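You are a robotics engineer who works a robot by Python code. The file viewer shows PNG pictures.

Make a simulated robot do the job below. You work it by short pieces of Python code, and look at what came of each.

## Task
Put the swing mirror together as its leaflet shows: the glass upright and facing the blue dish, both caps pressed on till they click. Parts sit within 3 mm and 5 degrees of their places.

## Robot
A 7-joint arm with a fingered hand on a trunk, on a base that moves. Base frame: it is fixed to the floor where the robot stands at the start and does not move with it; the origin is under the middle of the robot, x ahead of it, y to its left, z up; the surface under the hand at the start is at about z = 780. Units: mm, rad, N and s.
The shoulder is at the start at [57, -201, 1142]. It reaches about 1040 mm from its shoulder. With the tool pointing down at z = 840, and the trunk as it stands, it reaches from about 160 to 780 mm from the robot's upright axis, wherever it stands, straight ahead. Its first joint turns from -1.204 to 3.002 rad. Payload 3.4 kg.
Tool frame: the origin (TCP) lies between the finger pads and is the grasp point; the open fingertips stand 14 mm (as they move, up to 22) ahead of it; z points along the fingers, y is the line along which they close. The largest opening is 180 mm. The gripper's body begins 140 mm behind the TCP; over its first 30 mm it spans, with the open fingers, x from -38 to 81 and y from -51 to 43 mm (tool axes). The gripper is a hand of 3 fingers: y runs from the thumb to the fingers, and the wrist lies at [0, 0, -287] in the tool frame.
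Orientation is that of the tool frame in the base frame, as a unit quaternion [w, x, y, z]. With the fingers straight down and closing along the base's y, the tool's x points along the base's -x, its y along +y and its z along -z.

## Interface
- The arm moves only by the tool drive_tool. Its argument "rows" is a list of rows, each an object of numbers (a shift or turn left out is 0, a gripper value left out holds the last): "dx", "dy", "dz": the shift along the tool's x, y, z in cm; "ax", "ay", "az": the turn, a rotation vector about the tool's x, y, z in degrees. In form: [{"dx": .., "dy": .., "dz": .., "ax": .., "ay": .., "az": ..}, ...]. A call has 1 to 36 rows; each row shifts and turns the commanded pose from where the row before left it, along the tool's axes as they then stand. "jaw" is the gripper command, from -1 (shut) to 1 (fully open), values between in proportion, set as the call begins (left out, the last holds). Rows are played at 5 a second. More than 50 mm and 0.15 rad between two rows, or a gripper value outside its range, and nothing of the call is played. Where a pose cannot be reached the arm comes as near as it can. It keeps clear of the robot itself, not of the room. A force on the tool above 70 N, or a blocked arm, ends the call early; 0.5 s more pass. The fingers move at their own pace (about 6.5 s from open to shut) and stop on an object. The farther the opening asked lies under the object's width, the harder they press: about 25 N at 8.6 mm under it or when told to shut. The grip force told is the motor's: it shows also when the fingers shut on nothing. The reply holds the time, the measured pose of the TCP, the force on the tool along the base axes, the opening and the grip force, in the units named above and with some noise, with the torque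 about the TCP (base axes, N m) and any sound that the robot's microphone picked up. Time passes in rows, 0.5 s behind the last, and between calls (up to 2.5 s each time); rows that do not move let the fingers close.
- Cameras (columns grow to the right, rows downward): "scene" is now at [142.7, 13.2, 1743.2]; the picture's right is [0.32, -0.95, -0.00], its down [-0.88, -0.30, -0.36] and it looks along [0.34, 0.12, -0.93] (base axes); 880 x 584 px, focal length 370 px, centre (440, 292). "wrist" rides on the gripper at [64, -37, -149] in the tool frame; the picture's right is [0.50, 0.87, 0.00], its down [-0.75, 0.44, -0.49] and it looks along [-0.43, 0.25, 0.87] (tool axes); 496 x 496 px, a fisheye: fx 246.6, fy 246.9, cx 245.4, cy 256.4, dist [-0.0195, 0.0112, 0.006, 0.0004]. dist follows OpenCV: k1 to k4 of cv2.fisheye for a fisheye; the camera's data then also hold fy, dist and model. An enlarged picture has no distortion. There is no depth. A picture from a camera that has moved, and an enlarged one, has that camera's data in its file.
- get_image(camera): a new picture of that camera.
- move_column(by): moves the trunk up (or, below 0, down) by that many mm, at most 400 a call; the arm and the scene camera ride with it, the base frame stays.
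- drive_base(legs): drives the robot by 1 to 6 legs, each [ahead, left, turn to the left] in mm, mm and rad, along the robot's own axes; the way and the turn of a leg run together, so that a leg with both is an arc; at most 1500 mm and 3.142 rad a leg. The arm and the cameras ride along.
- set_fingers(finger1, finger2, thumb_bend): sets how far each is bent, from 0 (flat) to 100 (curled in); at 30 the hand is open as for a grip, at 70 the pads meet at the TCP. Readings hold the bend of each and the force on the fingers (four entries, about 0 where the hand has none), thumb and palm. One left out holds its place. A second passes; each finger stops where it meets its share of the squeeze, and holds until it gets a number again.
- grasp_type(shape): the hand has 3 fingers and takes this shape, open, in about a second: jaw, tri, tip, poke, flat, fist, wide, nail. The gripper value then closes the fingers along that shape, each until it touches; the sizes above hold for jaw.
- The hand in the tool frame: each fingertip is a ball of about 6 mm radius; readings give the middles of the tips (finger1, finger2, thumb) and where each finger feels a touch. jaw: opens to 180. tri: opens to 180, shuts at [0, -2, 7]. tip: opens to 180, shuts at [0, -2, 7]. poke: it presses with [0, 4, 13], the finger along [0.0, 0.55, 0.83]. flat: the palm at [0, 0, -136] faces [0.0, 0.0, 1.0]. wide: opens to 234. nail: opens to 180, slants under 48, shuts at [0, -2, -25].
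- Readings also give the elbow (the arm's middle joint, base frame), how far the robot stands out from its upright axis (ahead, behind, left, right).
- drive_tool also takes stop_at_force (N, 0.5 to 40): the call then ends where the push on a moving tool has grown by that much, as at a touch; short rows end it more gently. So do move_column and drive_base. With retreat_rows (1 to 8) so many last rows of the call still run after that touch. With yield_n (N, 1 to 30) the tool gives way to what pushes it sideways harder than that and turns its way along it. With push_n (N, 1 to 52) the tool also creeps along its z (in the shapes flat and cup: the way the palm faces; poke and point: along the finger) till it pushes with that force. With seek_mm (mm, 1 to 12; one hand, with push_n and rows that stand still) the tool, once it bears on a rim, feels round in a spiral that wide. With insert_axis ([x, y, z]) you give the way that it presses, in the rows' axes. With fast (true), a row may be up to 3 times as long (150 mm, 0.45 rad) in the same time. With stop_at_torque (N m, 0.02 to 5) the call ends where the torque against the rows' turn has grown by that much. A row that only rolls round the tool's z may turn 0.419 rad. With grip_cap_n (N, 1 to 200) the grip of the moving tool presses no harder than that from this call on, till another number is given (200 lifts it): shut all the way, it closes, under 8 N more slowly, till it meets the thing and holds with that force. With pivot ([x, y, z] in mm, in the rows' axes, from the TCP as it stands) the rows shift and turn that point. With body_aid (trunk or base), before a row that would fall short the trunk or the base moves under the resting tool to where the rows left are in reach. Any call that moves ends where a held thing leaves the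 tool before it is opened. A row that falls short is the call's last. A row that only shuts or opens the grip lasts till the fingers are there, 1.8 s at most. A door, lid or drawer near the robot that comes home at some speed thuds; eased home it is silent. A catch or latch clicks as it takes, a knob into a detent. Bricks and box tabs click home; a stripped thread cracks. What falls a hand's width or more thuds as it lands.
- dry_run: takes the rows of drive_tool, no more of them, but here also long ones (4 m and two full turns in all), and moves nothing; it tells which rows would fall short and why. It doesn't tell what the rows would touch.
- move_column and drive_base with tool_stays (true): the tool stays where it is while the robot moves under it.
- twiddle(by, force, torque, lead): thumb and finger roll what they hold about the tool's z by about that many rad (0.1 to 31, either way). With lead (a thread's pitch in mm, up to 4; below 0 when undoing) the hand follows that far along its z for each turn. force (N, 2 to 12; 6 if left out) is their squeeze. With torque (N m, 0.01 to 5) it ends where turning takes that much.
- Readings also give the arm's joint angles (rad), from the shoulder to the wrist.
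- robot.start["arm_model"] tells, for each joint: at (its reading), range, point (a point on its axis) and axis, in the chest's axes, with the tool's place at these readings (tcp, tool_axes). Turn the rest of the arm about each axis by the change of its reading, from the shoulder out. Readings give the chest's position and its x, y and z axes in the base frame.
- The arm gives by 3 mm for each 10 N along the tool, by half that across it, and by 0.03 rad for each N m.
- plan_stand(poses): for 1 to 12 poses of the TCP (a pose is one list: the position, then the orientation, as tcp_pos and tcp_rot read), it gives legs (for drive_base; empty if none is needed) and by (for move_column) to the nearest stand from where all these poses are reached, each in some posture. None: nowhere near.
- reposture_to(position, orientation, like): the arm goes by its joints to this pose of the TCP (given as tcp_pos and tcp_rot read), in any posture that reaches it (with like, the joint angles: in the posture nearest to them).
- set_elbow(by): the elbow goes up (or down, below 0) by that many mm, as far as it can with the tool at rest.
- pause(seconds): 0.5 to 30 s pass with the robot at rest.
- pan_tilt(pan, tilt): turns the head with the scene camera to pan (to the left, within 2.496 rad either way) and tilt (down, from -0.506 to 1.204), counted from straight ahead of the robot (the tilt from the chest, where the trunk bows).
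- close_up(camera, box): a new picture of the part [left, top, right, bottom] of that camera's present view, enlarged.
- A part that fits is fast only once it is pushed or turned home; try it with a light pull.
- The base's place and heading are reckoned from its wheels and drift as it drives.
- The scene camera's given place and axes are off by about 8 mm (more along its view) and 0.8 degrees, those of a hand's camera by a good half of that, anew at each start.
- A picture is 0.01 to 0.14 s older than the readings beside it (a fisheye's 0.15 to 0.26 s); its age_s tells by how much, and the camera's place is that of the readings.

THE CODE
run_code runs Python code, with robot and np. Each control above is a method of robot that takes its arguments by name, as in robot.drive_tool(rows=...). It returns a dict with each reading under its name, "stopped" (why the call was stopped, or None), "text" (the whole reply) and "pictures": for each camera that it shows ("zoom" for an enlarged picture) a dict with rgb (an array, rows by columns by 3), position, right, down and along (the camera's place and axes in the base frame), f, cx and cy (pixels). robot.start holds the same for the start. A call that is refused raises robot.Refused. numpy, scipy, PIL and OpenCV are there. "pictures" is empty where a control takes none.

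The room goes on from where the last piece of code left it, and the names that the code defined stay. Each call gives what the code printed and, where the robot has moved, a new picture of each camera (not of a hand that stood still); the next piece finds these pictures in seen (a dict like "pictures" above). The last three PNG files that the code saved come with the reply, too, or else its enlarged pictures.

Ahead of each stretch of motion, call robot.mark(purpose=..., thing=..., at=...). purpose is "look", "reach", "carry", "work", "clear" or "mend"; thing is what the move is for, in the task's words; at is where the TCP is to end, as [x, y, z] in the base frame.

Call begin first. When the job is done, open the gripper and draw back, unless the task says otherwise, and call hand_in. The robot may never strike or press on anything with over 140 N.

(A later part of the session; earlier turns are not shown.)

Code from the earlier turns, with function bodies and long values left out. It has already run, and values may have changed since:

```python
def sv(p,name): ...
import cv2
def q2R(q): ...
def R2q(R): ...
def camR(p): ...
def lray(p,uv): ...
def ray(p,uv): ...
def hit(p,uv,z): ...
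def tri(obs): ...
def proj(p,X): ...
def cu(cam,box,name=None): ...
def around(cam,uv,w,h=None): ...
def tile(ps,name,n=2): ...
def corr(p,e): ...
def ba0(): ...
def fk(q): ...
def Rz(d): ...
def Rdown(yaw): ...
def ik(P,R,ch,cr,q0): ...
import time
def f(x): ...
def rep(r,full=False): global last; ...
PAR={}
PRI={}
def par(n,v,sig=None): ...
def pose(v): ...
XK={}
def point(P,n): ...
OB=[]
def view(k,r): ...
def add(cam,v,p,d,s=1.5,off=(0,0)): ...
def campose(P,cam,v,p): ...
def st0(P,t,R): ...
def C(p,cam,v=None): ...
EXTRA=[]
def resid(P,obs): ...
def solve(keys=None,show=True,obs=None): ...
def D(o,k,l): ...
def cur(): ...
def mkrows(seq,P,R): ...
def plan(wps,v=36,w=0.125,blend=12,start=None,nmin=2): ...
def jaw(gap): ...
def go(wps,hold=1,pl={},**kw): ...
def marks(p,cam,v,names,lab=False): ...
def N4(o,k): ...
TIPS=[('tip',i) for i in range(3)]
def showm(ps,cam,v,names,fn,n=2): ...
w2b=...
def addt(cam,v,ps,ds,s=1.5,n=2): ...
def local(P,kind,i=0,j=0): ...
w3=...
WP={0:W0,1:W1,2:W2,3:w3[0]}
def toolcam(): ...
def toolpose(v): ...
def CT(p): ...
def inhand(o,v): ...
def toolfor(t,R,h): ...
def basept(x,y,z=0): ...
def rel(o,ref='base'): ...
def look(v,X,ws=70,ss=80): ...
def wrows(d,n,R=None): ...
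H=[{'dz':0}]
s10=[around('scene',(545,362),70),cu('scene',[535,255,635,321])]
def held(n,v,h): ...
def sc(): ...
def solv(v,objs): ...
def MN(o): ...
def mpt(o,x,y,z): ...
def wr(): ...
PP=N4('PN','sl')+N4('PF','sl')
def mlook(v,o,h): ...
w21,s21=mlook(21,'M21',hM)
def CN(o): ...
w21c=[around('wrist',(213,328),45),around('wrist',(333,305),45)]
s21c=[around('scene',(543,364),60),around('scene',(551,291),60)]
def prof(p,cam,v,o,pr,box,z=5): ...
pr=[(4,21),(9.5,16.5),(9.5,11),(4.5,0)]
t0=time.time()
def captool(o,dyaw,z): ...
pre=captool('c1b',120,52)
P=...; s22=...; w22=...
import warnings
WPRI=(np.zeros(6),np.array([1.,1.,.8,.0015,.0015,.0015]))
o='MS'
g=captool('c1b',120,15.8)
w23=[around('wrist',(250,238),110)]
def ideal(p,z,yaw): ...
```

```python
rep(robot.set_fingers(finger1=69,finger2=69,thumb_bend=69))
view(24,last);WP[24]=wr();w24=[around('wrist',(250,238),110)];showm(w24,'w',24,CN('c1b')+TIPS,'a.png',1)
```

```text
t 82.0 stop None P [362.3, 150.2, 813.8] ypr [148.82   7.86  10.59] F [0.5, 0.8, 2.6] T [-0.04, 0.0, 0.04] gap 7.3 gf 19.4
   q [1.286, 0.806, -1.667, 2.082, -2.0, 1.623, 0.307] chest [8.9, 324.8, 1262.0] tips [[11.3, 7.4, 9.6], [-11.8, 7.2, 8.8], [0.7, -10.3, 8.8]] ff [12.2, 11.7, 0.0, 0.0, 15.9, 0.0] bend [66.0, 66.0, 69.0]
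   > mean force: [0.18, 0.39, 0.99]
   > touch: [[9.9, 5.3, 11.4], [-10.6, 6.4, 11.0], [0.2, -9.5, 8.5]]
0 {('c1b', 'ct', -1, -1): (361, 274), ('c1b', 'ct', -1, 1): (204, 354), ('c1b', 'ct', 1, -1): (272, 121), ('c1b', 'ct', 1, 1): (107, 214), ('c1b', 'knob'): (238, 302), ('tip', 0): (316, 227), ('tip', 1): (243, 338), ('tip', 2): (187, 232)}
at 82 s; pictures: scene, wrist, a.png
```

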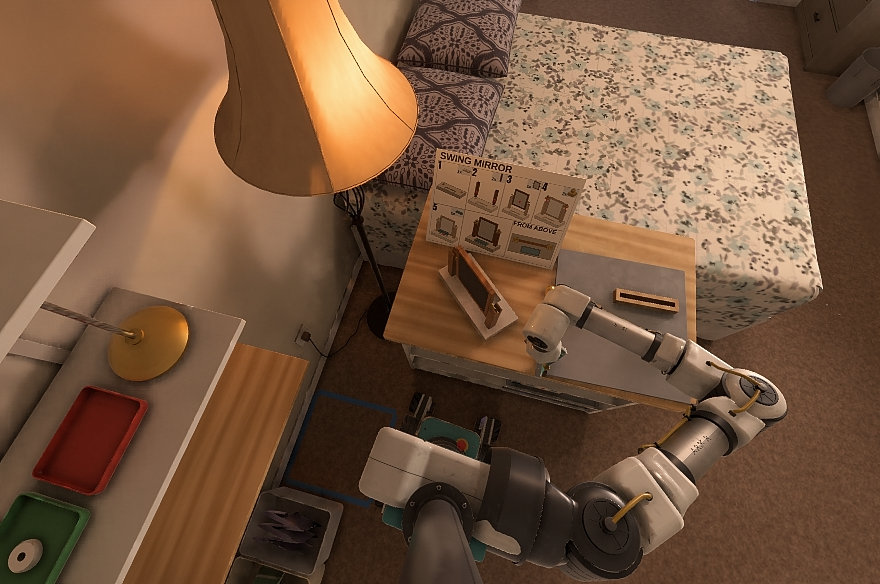

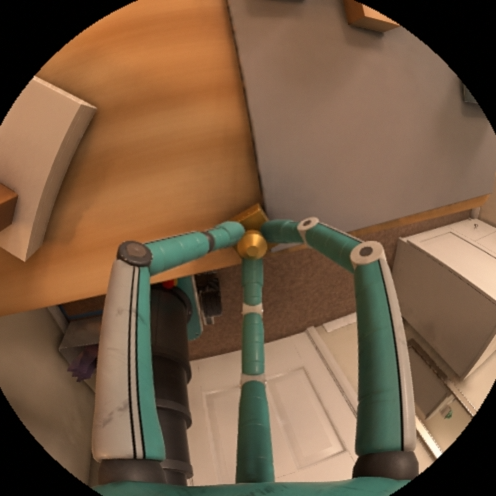

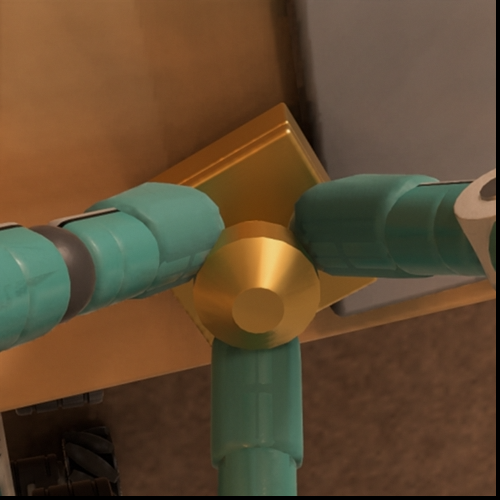

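```python
Rb=Rz(PAR['base'][3]);hC=(np.array([0,2.3,15.6]),Rdown(120).T)
P,R=cur()
robot.mark(purpose='carry',thing='first cap',at=toolfor(basept(0,-100,143),Rb,hC)[0].tolist())
go([(P+[0,4,35],R),toolfor(basept(8,-165,178),Rb,hC),toolfor(basept(0,-110,172),Rb,hC),toolfor(basept(0,-102,162),Rb,hC)],hold=2,pl=dict(blend=10,v=28))
par('ear',[11.75,11.9,138.5],[.2,.2,1.5]);XK['et']=lambda P,i,j:[i*P['ear'][0],j*P['ear'][1],P['ear'][2]]
par('skirt',[16,13],[.3,1]);XK['cb']=lambda P,i,j:[i*P['skirt'][0],j*P['skirt'][0],-P['skirt'][1]]
def clook(v,o,h,post):
    view(v,last);WP[v]=wr();held(o,v,h);nm=CN(o)+N4(o,'cb')+N4(post,'sl')+N4(post,'et')+N4(post,'sh')+N4('base','out')
    w=[around('wrist',(250,215),110),around('wrist',(250,190),200)];showm(w,'w',v,nm,'a.png')
    s_=around('scene',proj(C(sc(),'s'),mpt(post,0,0,110)),65);showm([s_],'s',v,nm,'b.png',1);return w,s_
w25,s25=clook(25,'C25',hC,'PN')
```

```text
18 rows
t 86.0 stop None P [424.4, 319.7, 987.5] ypr [81.08  0.15 -0.17] F [-0.1, -0.9, 0.2] T [-0.01, 0.0, 0.01] gap 7.3 gf 19.0
   q [1.452, 0.496, -1.36, 1.868, -1.66, 1.745, 1.51] chest [9.3, 326.2, 1262.8] tips [[11.3, 7.4, 9.6], [-11.8, 7.2, 8.8], [0.7, -10.3, 8.8]] ff [11.0, 12.1, 0.0, 0.0, 15.2, 0.1] bend [66.0, 66.0, 69.0]
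   > mean force: [0.13, 0.27, -0.51]
   > touch: [[9.9, 5.8, 9.4], [-10.2, 5.3, 10.5], [-0.7, -9.0, 9.2]]
   > joints allow a turn about the tool's z of: [1.571, -4.363]
0 {('C25', 'ct', -1, -1): (374, 386), ('C25', 'ct', -1, 1): (221, 464), ('C25', 'ct', 1, -1): (289, 239), ('C25', 'ct', 1, 1): (128, 329), ('C25', 'knob'): (256, 415), ('C25', 'cb', -1, -1): (368, 356), ('C25', 'cb', -1, 1): (221, 432), ('C25', 'cb', 1, -1): (285, 212), ('C25', 'cb', 1, 1): (131, 299), ('PN', 'sl', -1, -1): (313, 288), ('PN', 'sl', -1, 1): (218, 341), ('PN', 'sl', 1, -1): (258, 195), ('PN', 'sl', 1, 1): (160, 252), ('PN', 'et', -1, -1): (320, 330), ('PN', 'et', -1, 1): (216, 386), ('PN', 'et', 1, -1): (260, 230), ('PN', 'et', 1, 1): (153, 291), ('PN', 'sh', -1, -1): (288, 153), ('PN', 'sh', -1, 1): (224, 191), ('PN', 'sh', 1, -1): (251, 87), ('PN', 'sh', 1, 1): (186, 128), ('base', 'out', -1, -1): (375, 190)}
1 {('C25', 'ct', -1, -1): (803, 398), ('C25', 'ct', -1, 1): (732, 433), ('C25', 'ct', 1, -1): (763, 330), ('C25', 'ct', 1, 1): (689, 371), ('C25', 'knob'): (748, 411), ('C25', 'cb', -1, -1): (800, 384), ('C25', 'cb', -1, 1): (732, 419), ('C25', 'cb', 1, -1): (762, 317), ('C25', 'cb', 1, 1): (691, 358), ('PN', 'sl', -1, -1): (775, 352), ('PN', 'sl', -1, 1): (731, 377), ('PN', 'sl', 1, -1): (749, 310), ('PN', 'sl', 1, 1): (704, 336), ('PN', 'et', -1, -1): (778, 372), ('PN', 'et', -1, 1): (730, 397), ('PN', 'et', 1, -1): (750, 325), ('PN', 'et', 1, 1): (701, 354), ('PN', 'sh', -1, -1): (763, 290), ('PN', 'sh', -1, 1): (734, 308), ('PN', 'sh', 1, -1): (746, 260), ('PN', 'sh', 1, 1): (716, 278), ('base', 'out', -1, -1): (803, 307), ('base', 'out', -1, 1): (522, 465), ('base', 'out', 1, -1): (712, 133)}
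0 {('C25', 'ct', -1, -1): (461, 323), ('C25', 'ct', -1, 1): (365, 188), ('C25', 'ct', 1, -1): (598, 240), ('C25', 'ct', 1, 1): (501, 107), ('C25', 'knob'): (498, 175), ('C25', 'cb', -1, -1): (451, 347), ('C25', 'cb', -1, 1): (354, 212), ('C25', 'cb', 1, -1): (589, 263), ('C25', 'cb', 1, 1): (492, 129), ('PN', 'sl', -1, -1): (430, 361), ('PN', 'sl', -1, 1): (360, 263), ('PN', 'sl', 1, -1): (528, 300), ('PN', 'sl', 1, 1): (457, 203), ('PN', 'et', -1, -1): (446, 323), ('PN', 'et', -1, 1): (374, 224), ('PN', 'et', 1, -1): (546, 261), ('PN', 'et', 1, 1): (473, 163), ('PN', 'sh', -1, -1): (360, 532), ('PN', 'sh', -1, 1): (298, 444), ('PN', 'sh', 1, -1): (447, 477), ('PN', 'sh', 1, 1): (384, 391), ('base', 'out', 1, -1): (764, 379)}
at 86 s; pictures: scene, wrist, a.png, b.png
```

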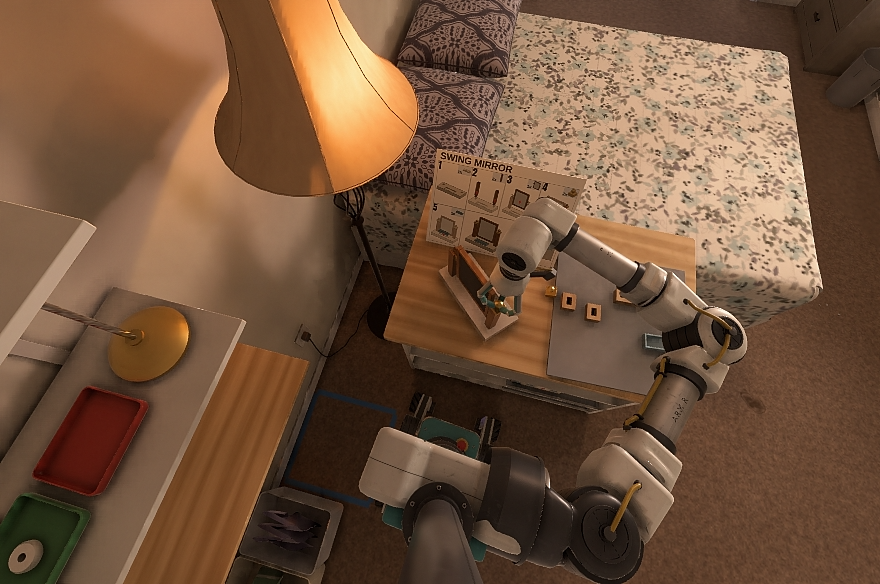

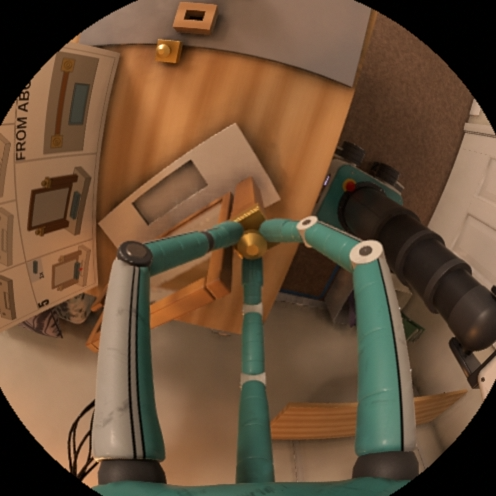

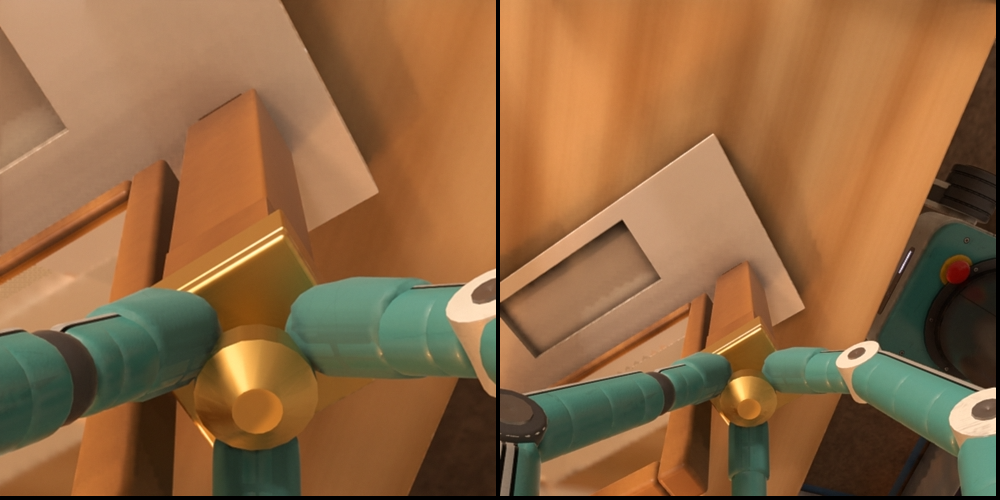

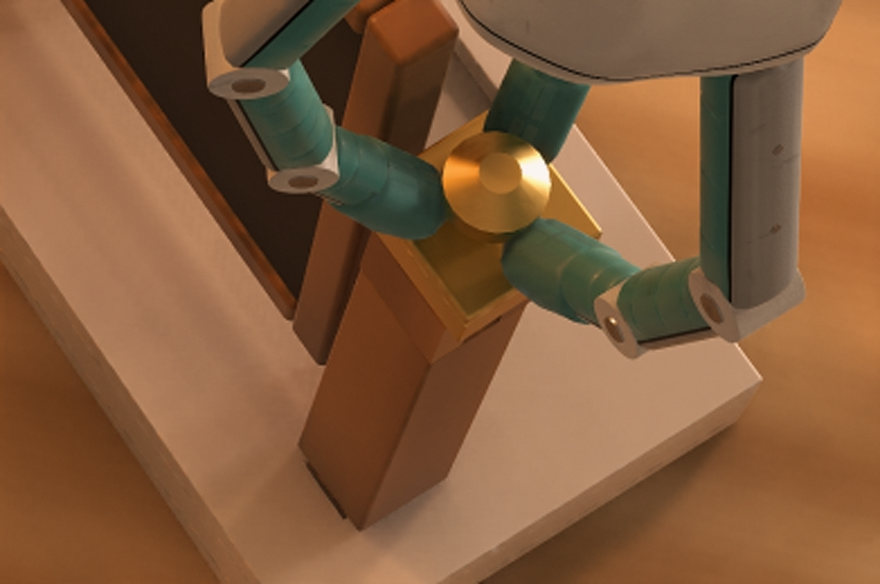

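```python
o='C25'
addt('w',25,w25,[{(o,'knob'):(258,411),**D(o,'ct',{(1,-1):(285,233),(-1,-1):(376,380)}),**D(o,'cb',{(1,-1):(279,210)}),**D('PN','sl',{(1,-1):(263,197),(1,1):(165,254)}),**D('PN','sh',{(1,-1):(253,88),(1,1):(188,129)}),**D('base','out',{(-1,-1):(378,191)})},
 {**D('base','out',{(1,-1):(713,134)}),**D('base','rec',{(-1,-1):(661,278),(1,-1):(622,219),(-1,1):(537,357)})}]);PRI['w25']=WPRI
add('s',25,s25,{(o,'knob'):(501,173),**D(o,'ct',{(1,-1):(601,234),(-1,-1):(467,319)}),**D(o,'cb',{(-1,-1):(461,344)}),**D('PN','sl',{(-1,-1):(429,362),(-1,1):(360,265)}),**D('PN','sh',{(-1,-1):(360,532),(-1,1):(298,444),(1,-1):(447,478)}),**D('base','out',{(1,-1):(763,379)})})
solv(25,[o]);print(rel(o,'PN'),inhand(o,25))
def wire(p,cam,v,o,z=2):
    im=cv2.resize(np.ascontiguousarray(p['rgb']),None,fx=z,fy=z,interpolation=cv2.INTER_CUBIC);q=C(p,cam,v)
    pts=[mpt(o,r_*np.cos(a),r_*np.sin(a),h_) for r_,h_ in[(4,21),(9.7,16.3)] for a in np.linspace(0,6.283,25)]
    for k in('ct','cb'):
        cs=[point(PAR,(o,k,i,j)) for i,j in[(1,1),(1,-1),(-1,-1),(-1,1),(1,1)]]
        pts+=[a+(b-a)*t for a,b in zip(cs,cs[1:]) for t in np.linspace(0,1,10)]
    for X in pts:
        uv=proj(q,X)*z;cv2.circle(im,(int(uv[0]),int(uv[1])),2,(0,0,255),-1)
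    return im
wz=around('wrist',(250,236),75)
tile([wire(wz,'w',25,o)],'a.png',1);tile([wire(s25,'s',25,o)[100:800,600:1400]],'b.png',1)
```

```text
cost 8.2 n 46 bad [('s', 25, ('C25', 'cb', -1, -1), [-3.6, -0.0])]
C25 [422.39 320.28 972.62 -37.19  -0.76   0.7 ] +- [0.2  0.18 0.48 0.47 0.54 0.57]
(array([  0.26,  -2.32, 161.33]), array([ 1.45, -0.38,  1.31])) (array([ 0.38,  2.1 , 15.77]), array([[ 0.47, -0.88,  0.01],
       [-0.88, -0.47,  0.01],
       [-0.  , -0.02, -1.  ]]))
at 86 s; pictures: a.png, b.png
```

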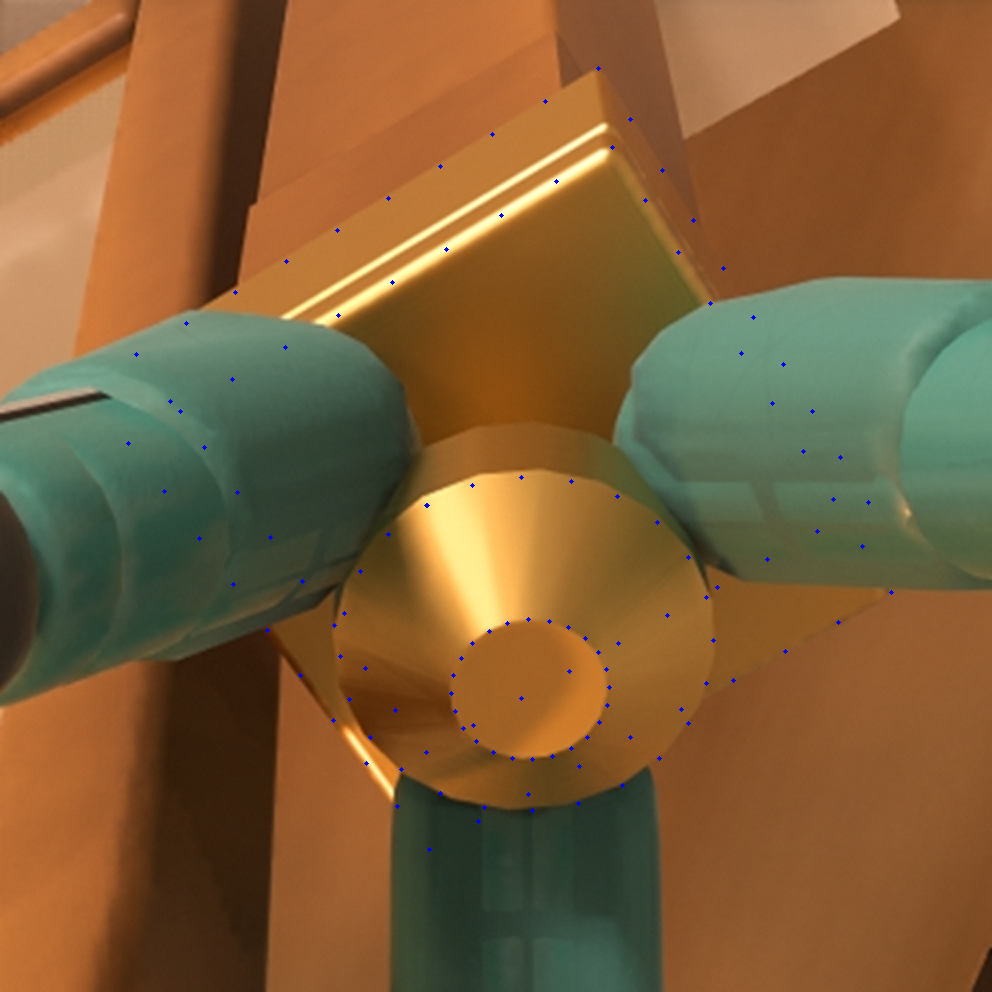

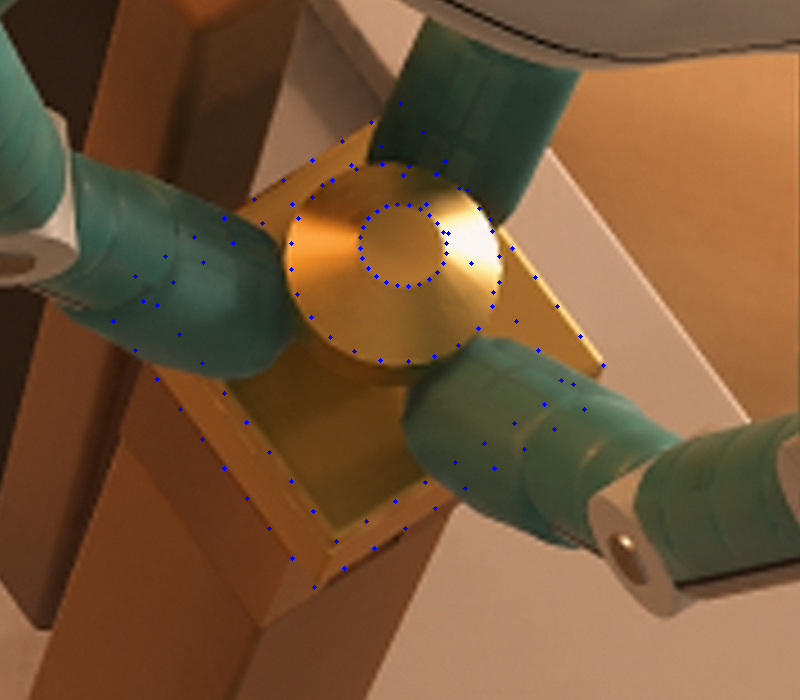

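```python
hC=inhand('C25',25);Rp=Rz(PAR['PN'][3])
a=toolfor(mpt('PN',0,0,157),Rp,hC)
rows=plan([a],start=toolpose(25),v=6,nmin=3)+plan([toolfor(mpt('PN',0,0,139),Rp,hC)],start=a,v=3)
rep(robot.drive_tool(rows=rows,stop_at_force=4))
w26,s26=clook(26,'C26',hC,'PN');print(rel('C26','PN'))
```

```text
t 88.1 stop stopped in row 8: the force on the tool changed by as much as was asked; the commanded pose now lies on the row's line, as far along as the tool got P [425.0, 321.5, 980.3] ypr [79.29  0.72  0.75] F [0.6, 0.0, 3.0] T [0.07, -0.02, -0.02] gap 7.2 gf 19.1
   q [1.442, 0.483, -1.368, 1.841, -1.66, 1.747, 1.525] chest [9.1, 326.3, 1262.8] tips [[11.2, 8.7, 9.9], [-11.8, 7.2, 8.8], [-0.4, -11.0, 10.1]] ff [10.2, 15.3, 0.0, 0.0, 13.1, 0.1] bend [66.0, 66.0, 70.0]
   > touch: [[7.9, 7.2, 10.8], [-11.2, 6.1, 11.9], [-0.8, -9.6, 10.4]]
   > joints allow a turn about the tool's z of: [1.396, -4.363]
   > stopped in row 8: the force on the tool changed by as much as was asked; the commanded pose now lies on the row's line, as far along as the tool got
0 {('C26', 'ct', -1, -1): (375, 379), ('C26', 'ct', -1, 1): (225, 463), ('C26', 'ct', 1, -1): (284, 234), ('C26', 'ct', 1, 1): (127, 331), ('C26', 'knob'): (258, 411), ('C26', 'cb', -1, -1): (368, 350), ('C26', 'cb', -1, 1): (224, 431), ('C26', 'cb', 1, -1): (280, 209), ('C26', 'cb', 1, 1): (129, 302), ('PN', 'sl', -1, -1): (317, 298), ('PN', 'sl', -1, 1): (220, 354), ('PN', 'sl', 1, -1): (257, 204), ('PN', 'sl', 1, 1): (158, 266), ('PN', 'et', -1, -1): (327, 341), ('PN', 'et', -1, 1): (221, 402), ('PN', 'et', 1, -1): (262, 240), ('PN', 'et', 1, 1): (153, 307), ('PN', 'sh', -1, -1): (283, 158), ('PN', 'sh', -1, 1): (218, 198), ('PN', 'sh', 1, -1): (243, 92), ('PN', 'sh', 1, 1): (177, 135), ('base', 'out', -1, -1): (372, 193)}
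1 {('C26', 'ct', -1, -1): (803, 394), ('C26', 'ct', -1, 1): (734, 433), ('C26', 'ct', 1, -1): (761, 328), ('C26', 'ct', 1, 1): (689, 372), ('C26', 'knob'): (749, 409), ('C26', 'cb', -1, -1): (800, 381), ('C26', 'cb', -1, 1): (733, 418), ('C26', 'cb', 1, -1): (759, 316), ('C26', 'cb', 1, 1): (690, 359), ('PN', 'sl', -1, -1): (776, 357), ('PN', 'sl', -1, 1): (732, 383), ('PN', 'sl', 1, -1): (749, 313), ('PN', 'sl', 1, 1): (703, 342), ('PN', 'et', -1, -1): (781, 377), ('PN', 'et', -1, 1): (732, 405), ('PN', 'et', 1, -1): (751, 330), ('PN', 'et', 1, 1): (701, 361), ('PN', 'sh', -1, -1): (761, 292), ('PN', 'sh', -1, 1): (731, 311), ('PN', 'sh', 1, -1): (742, 262), ('PN', 'sh', 1, 1): (712, 282), ('base', 'out', -1, -1): (802, 308), ('base', 'out', -1, 1): (521, 478), ('base', 'out', 1, -1): (703, 134)}
0 {('C26', 'ct', -1, -1): (457, 331), ('C26', 'ct', -1, 1): (361, 198), ('C26', 'ct', 1, -1): (592, 248), ('C26', 'ct', 1, 1): (495, 117), ('C26', 'knob'): (492, 184), ('C26', 'cb', -1, -1): (446, 356), ('C26', 'cb', -1, 1): (350, 222), ('C26', 'cb', 1, -1): (583, 271), ('C26', 'cb', 1, 1): (486, 139), ('PN', 'sl', -1, -1): (431, 361), ('PN', 'sl', -1, 1): (360, 264), ('PN', 'sl', 1, -1): (529, 300), ('PN', 'sl', 1, 1): (458, 204), ('PN', 'et', -1, -1): (446, 323), ('PN', 'et', -1, 1): (374, 224), ('PN', 'et', 1, -1): (546, 261), ('PN', 'et', 1, 1): (474, 163), ('PN', 'sh', -1, -1): (360, 532), ('PN', 'sh', -1, 1): (298, 445), ('PN', 'sh', 1, -1): (447, 478), ('PN', 'sh', 1, 1): (385, 391), ('base', 'out', 1, -1): (764, 380)}
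(array([ -0.29,  -1.92, 154.13]), array([-0.14,  0.03,  0.24]))
at 88 s; pictures: scene, wrist, a.png, b.png
```

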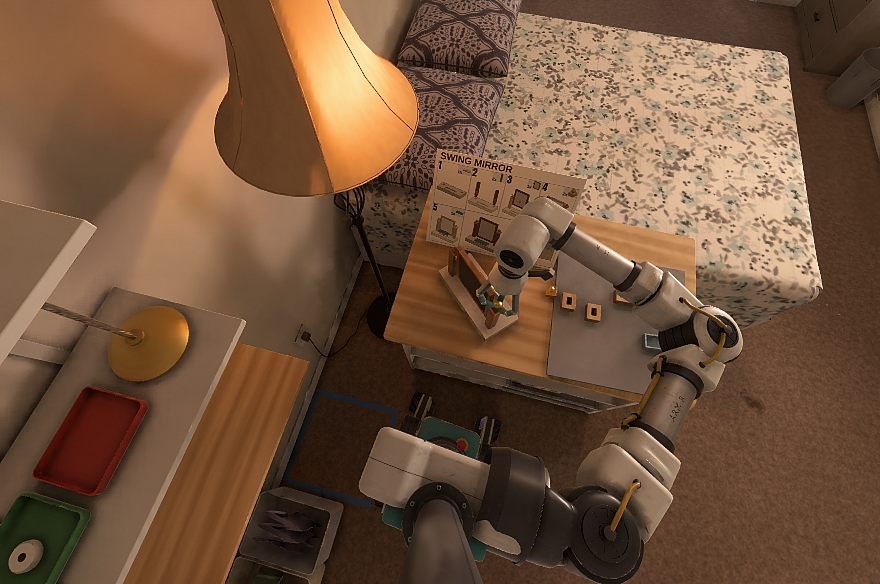

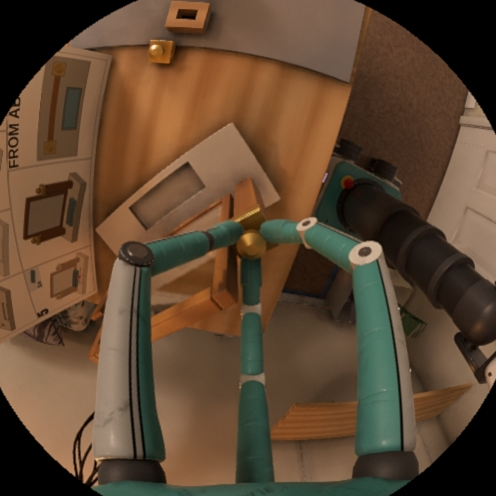

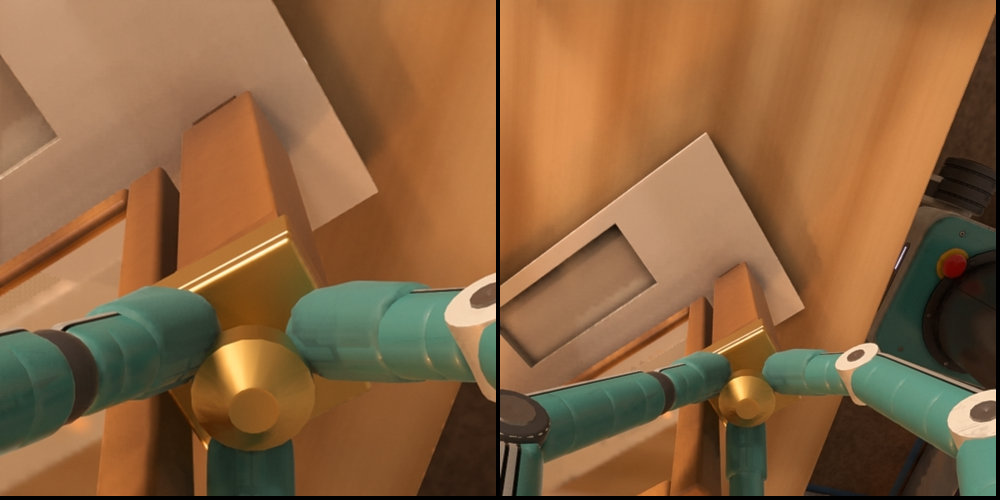

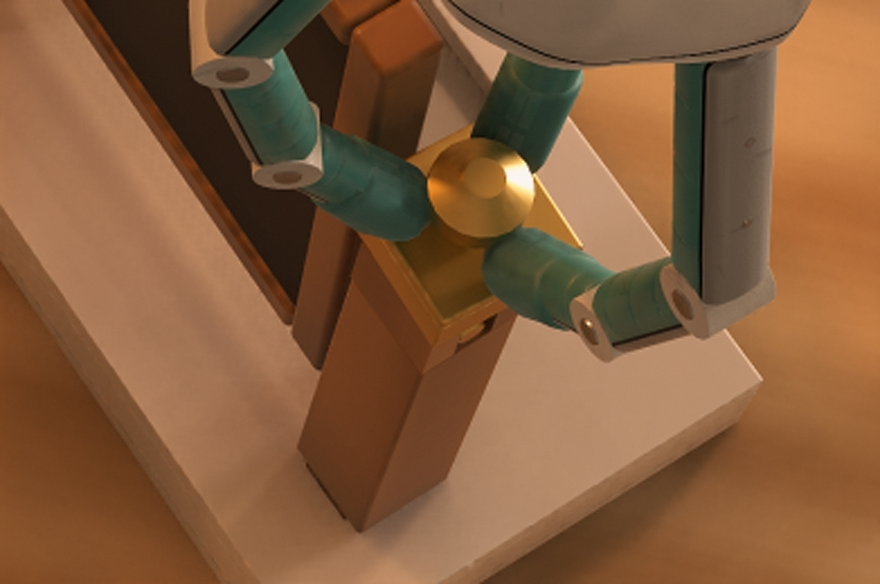

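```python
o='C26';par('PN26',PAR['PN'].copy(),[.5,.5,.4,2,3,3])
addt('w',26,w26,[{(o,'knob'):(253,410),**D(o,'ct',{(1,-1):(288,238),(-1,-1):(373,386)}),**D(o,'cb',{(1,-1):(285,214)}),**D('PN26','sh',{(1,-1):(247,91),(1,1):(182,134)}),**D('base','out',{(-1,-1):(378,192)})},
 {**D('base','out',{(1,-1):(706,132)}),**D('base','rec',{(-1,-1):(656,283),(1,-1):(615,224),(-1,1):(532,367)})}]);PRI['w26']=WPRI
add('s',26,s26,{(o,'knob'):(485,179),**D(o,'ct',{(1,-1):(582,246),(-1,-1):(443,324)}),**D(o,'cb',{(-1,-1):(433,348)}),**D('PN26','sl',{(-1,-1):(421,373),(-1,1):(352,276)}),**D('PN26','sh',{(-1,-1):(360,532),(-1,1):(298,446),(1,-1):(447,478)}),**D('base','out',{(1,-1):(763,379)})})
solv(26,[o,'PN26']);print(rel(o,'PN'),rel(o,'PN26'),rel('PN26','PN'),inhand(o,26),PAR['w26'])
wz=around('wrist',(250,230),75);sz=around('scene',proj(C(sc(),'s'),mpt('PN',0,0,140)),40)
tile([wire(wz,'w',26,o)],'a.png',1);tile([sz],'b.png',1)
```

```text
cost 6.2 n 42 bad []
C26 [423.11 322.63 964.14 -41.03   1.39   0.77] +- [0.29 0.25 0.63 0.47 0.6  0.54]
PN26 [422.58 321.93 811.25 -38.58  -1.05  -0.54] +- [0.26 0.25 0.38 0.52 0.15 0.14]
(array([ -0.62,   0.01, 152.85]), array([-2.37,  1.34,  0.01])) (array([  3.06,   1.49, 152.85]), array([-2.43,  2.72, -0.5 ])) (array([ 0.01, -0.11, -0.04]), array([ 0.07, -1.38,  0.51])) (array([-0.48,  2.38, 16.98]), array([[ 0.5 , -0.86,  0.02],
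       [-0.86, -0.51, -0.01],
       [ 0.02, -0.01, -1.  ]])) [-1.2   0.35  0.25 -0.   -0.   -0.  ]
at 88 s; pictures: a.png, b.png
```

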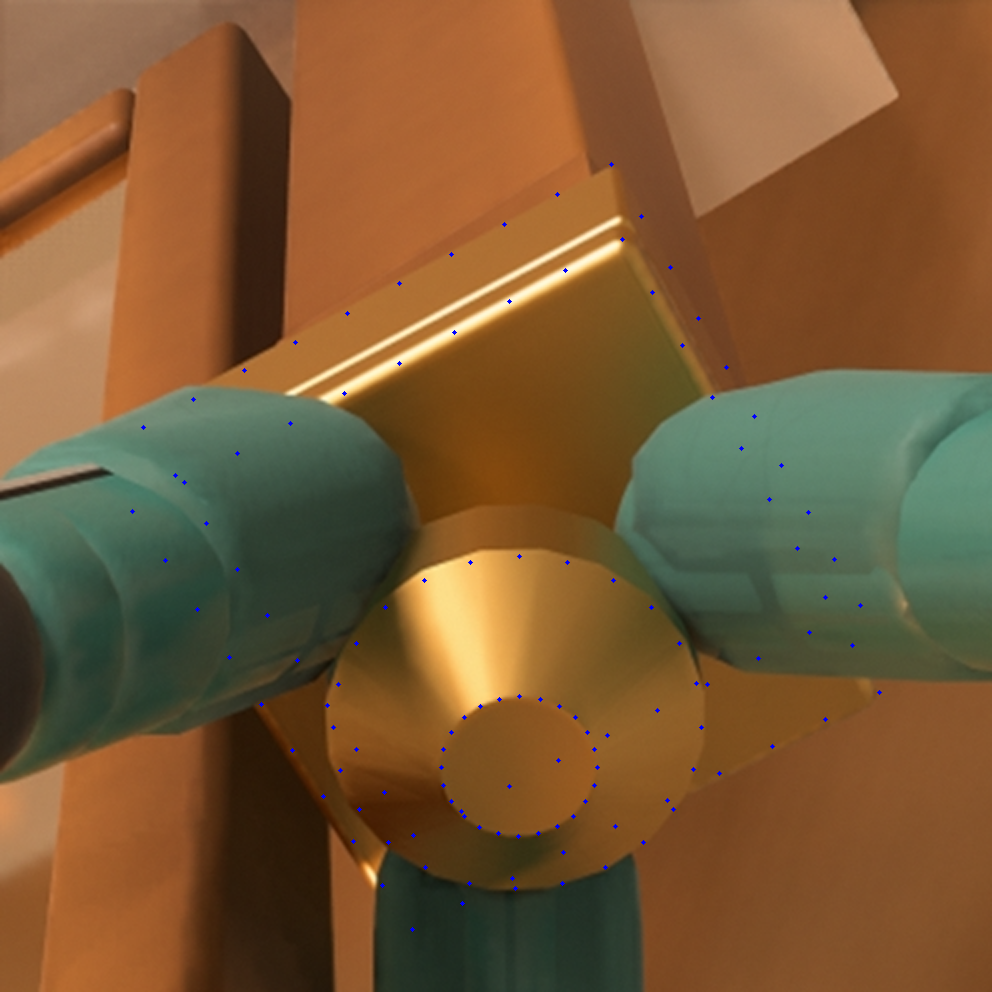

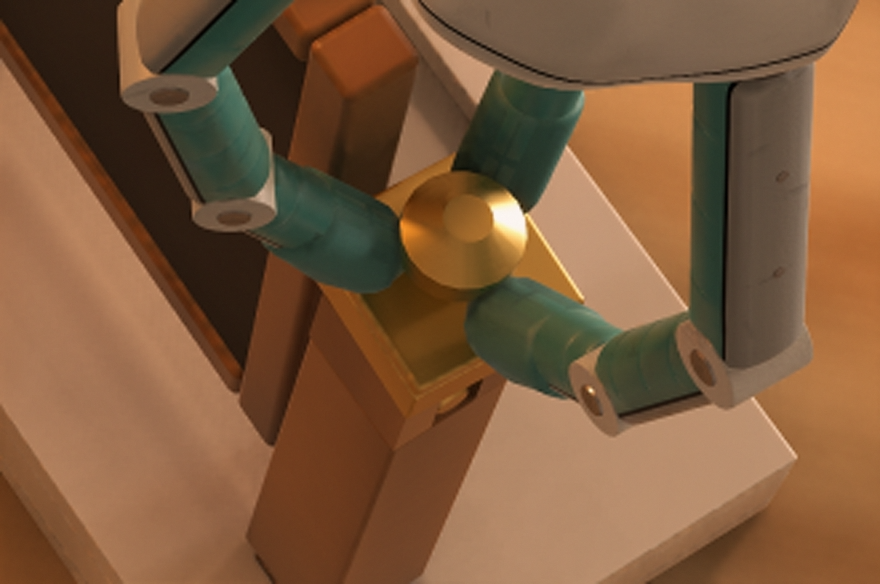

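```python
robot.mark(purpose='mend',thing='first cap',at=(cur()[0]+[0,0,3]).tolist())
rows=[dict(r_,az=-0.6) for r_ in wrows([0,0,3.6],2)]+H*2
rep(robot.drive_tool(rows=rows))
def clook(v,o,h,post):
    view(v,last);WP[v]=wr();held(o,v,h);nm=CN(o)+N4(o,'cb')+N4(post,'sl')+N4(post,'sh')+N4('base','out')+N4('base','rec')
    w=[around('wrist',(250,215),110),around('wrist',(250,190),200)];showm(w,'w',v,nm,'a.png')
    s_=around('scene',proj(C(sc(),'s'),mpt(post,0,0,110)),65);showm([s_],'s',v,nm,'b.png',1);return w,s_
w27,s27=clook(27,'C27',hC,'PN');print(rel('C27','PN'))
```

```text
t 89.2 stop None P [425.7, 322.4, 983.3] ypr [80.92  0.87  0.74] F [0.2, 0.5, 1.0] T [0.02, 0.01, 0.0] gap 7.2 gf 20.9
   q [1.447, 0.478, -1.368, 1.84, -1.656, 1.752, 1.503] chest [9.3, 326.3, 1262.8] tips [[11.9, 7.8, 9.8], [-11.7, 8.3, 8.9], [0.6, -10.8, 9.0]] ff [13.8, 12.4, 0.0, 0.0, 15.8, 0.0] bend [66.0, 66.0, 70.0]
   > mean force: [-0.03, 0.08, -0.78]
   > touch: [[10.3, 5.8, 11.6], [-10.3, 7.4, 9.9], [0.0, -8.2, 10.2]]
   > joints allow a turn about the tool's z of: [1.571, -4.363]
0 {('C27', 'ct', -1, -1): (375, 379), ('C27', 'ct', -1, 1): (225, 463), ('C27', 'ct', 1, -1): (284, 234), ('C27', 'ct', 1, 1): (127, 331), ('C27', 'knob'): (258, 411), ('C27', 'cb', -1, -1): (368, 350), ('C27', 'cb', -1, 1): (224, 431), ('C27', 'cb', 1, -1): (280, 209), ('C27', 'cb', 1, 1): (129, 302), ('PN', 'sl', -1, -1): (321, 292), ('PN', 'sl', -1, 1): (223, 347), ('PN', 'sl', 1, -1): (264, 197), ('PN', 'sl', 1, 1): (163, 257), ('PN', 'sh', -1, -1): (285, 156), ('PN', 'sh', -1, 1): (220, 195), ('PN', 'sh', 1, -1): (247, 90), ('PN', 'sh', 1, 1): (180, 131), ('base', 'out', -1, -1): (373, 193), ('base', 'rec', -1, -1): (57, 133)}
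1 {('C27', 'ct', -1, -1): (803, 394), ('C27', 'ct', -1, 1): (734, 433), ('C27', 'ct', 1, -1): (761, 328), ('C27', 'ct', 1, 1): (689, 372), ('C27', 'knob'): (749, 409), ('C27', 'cb', -1, -1): (800, 381), ('C27', 'cb', -1, 1): (733, 418), ('C27', 'cb', 1, -1): (759, 316), ('C27', 'cb', 1, 1): (690, 359), ('PN', 'sl', -1, -1): (778, 354), ('PN', 'sl', -1, 1): (733, 379), ('PN', 'sl', 1, -1): (752, 310), ('PN', 'sl', 1, 1): (706, 338), ('PN', 'sh', -1, -1): (762, 292), ('PN', 'sh', -1, 1): (732, 310), ('PN', 'sh', 1, -1): (744, 261), ('PN', 'sh', 1, 1): (714, 280), ('base', 'out', -1, -1): (802, 309), ('base', 'out', -1, 1): (516, 472), ('base', 'out', 1, -1): (709, 132), ('base', 'rec', -1, -1): (657, 281), ('base', 'rec', -1, 1): (528, 363), ('base', 'rec', 1, -1): (616, 219)}
0 {('C27', 'ct', -1, -1): (454, 324), ('C27', 'ct', -1, 1): (354, 193), ('C27', 'ct', 1, -1): (586, 237), ('C27', 'ct', 1, 1): (486, 108), ('C27', 'knob'): (486, 176), ('C27', 'cb', -1, -1): (444, 349), ('C27', 'cb', -1, 1): (344, 217), ('C27', 'cb', 1, -1): (578, 261), ('C27', 'cb', 1, 1): (477, 131), ('PN', 'sl', -1, -1): (430, 361), ('PN', 'sl', -1, 1): (360, 263), ('PN', 'sl', 1, -1): (528, 300), ('PN', 'sl', 1, 1): (457, 203), ('PN', 'sh', -1, -1): (360, 532), ('PN', 'sh', -1, 1): (298, 445), ('PN', 'sh', 1, -1): (446, 477), ('PN', 'sh', 1, 1): (384, 391), ('base', 'out', 1, -1): (763, 379), ('base', 'rec', -1, -1): (370, 231), ('base', 'rec', 1, -1): (530, 133)}
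(array([ -0.72,  -0.37, 155.45]), array([ 1.32, -0.14,  0.04]))
at 89 s; pictures: scene, wrist, a.png, b.png
```

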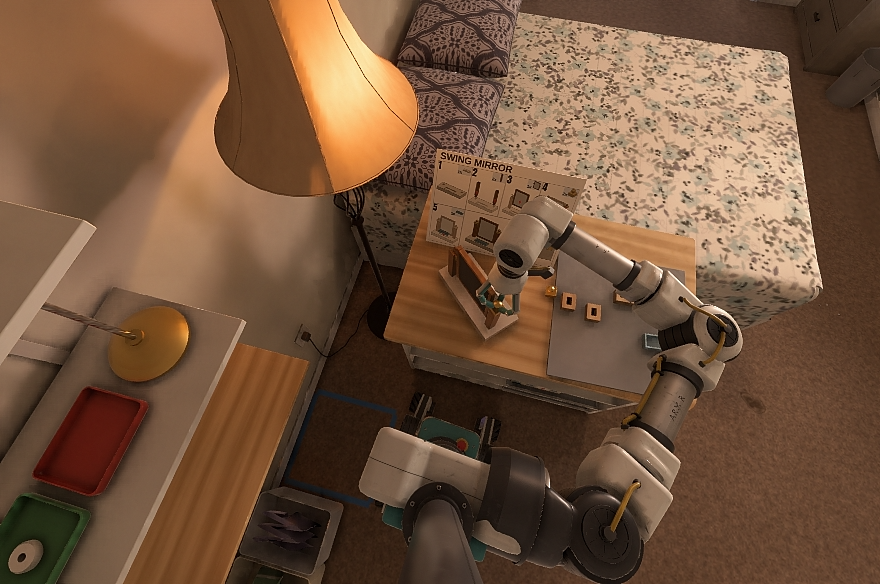

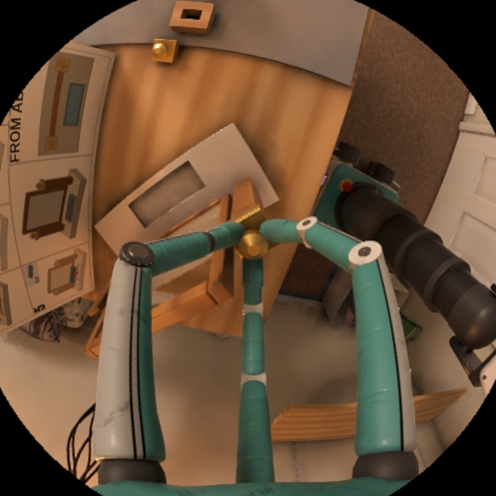

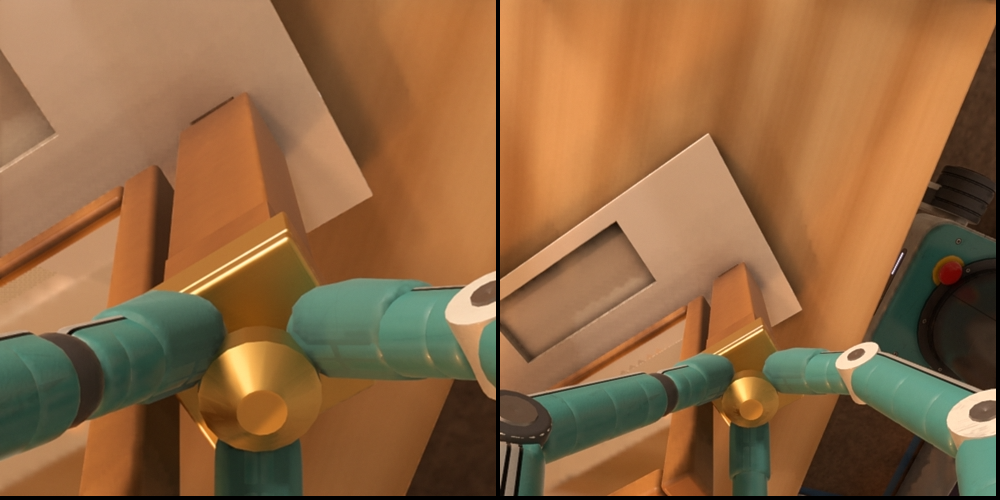

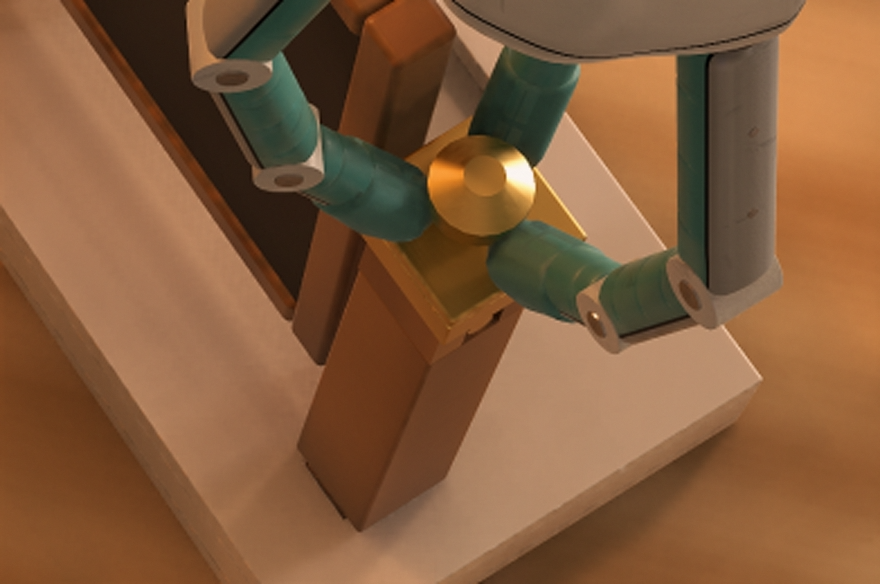

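```python
o='C27';par('PN27',PAR['PN'].copy(),[.5,.5,.4,2,3,3]);pp='PN27'
addt('w',27,w27,[{(o,'knob'):(262,413),**D(o,'ct',{(1,-1):(288,236),(-1,-1):(378,381)}),**D(o,'cb',{(1,-1):(284,211)}),**D(pp,'sh',{(1,-1):(245,92),(1,1):(179,133)}),**D(pp,'sl',{(1,-1):(265,202),(1,1):(165,261)}),**D('base','out',{(-1,-1):(372,195)})},
 {**D('base','out',{(1,-1):(708,133)}),**D('base','rec',{(-1,-1):(656,281),(1,-1):(616,221),(-1,1):(528,363)})}]);PRI['w27']=WPRI
add('s',27,s27,{(o,'knob'):(485,176),**D(o,'ct',{(1,-1):(585,238),(-1,-1):(450,323)}),**D(o,'cb',{(-1,-1):(442,347)}),**D(pp,'sl',{(-1,-1):(429,363),(-1,1):(359,265)}),**D(pp,'sh',{(-1,-1):(360,532),(-1,1):(297,446),(1,-1):(446,478)}),**D('base','out',{(1,-1):(763,379)})})
solv(27,[o,pp]);print(rel(o,'PN'),rel(o,pp),rel(pp,'PN'),inhand(o,27),PAR['w27'])
wz=around('wrist',(250,230),75);sz=around('scene',proj(C(sc(),'s'),mpt('PN',0,0,140)),40)
tile([wire(wz,'w',27,o)],'a.png',1);tile([wire(sz,'s',27,o,1)],'b.png',1)
```

```text
cost 7.6 n 46 bad []
C27 [422.61 322.33 967.04 -38.15  -0.26   0.01] +- [0.28 0.24 0.54 0.48 0.57 0.53]
PN27 [422.51 322.02 811.31 -38.06   0.21  -0.19] +- [0.26 0.25 0.36 0.43 0.12 0.12]
(array([ -0.82,  -0.54, 155.76]), array([ 0.49, -0.42,  0.45])) (array([ -0.23,  -0.45, 155.73]), array([-0.1 , -0.24,  0.45])) (array([-0.1 , -0.09,  0.03]), array([ 0.58, -0.19,  0.  ])) (array([ 0.32,  2.54, 15.57]), array([[ 0.48, -0.87,  0.02],
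       [-0.88, -0.48,  0.02],
       [-0.01, -0.03, -1.  ]])) [-0.46 -0.03 -0.2   0.    0.    0.  ]
at 89 s; pictures: a.png, b.png
```

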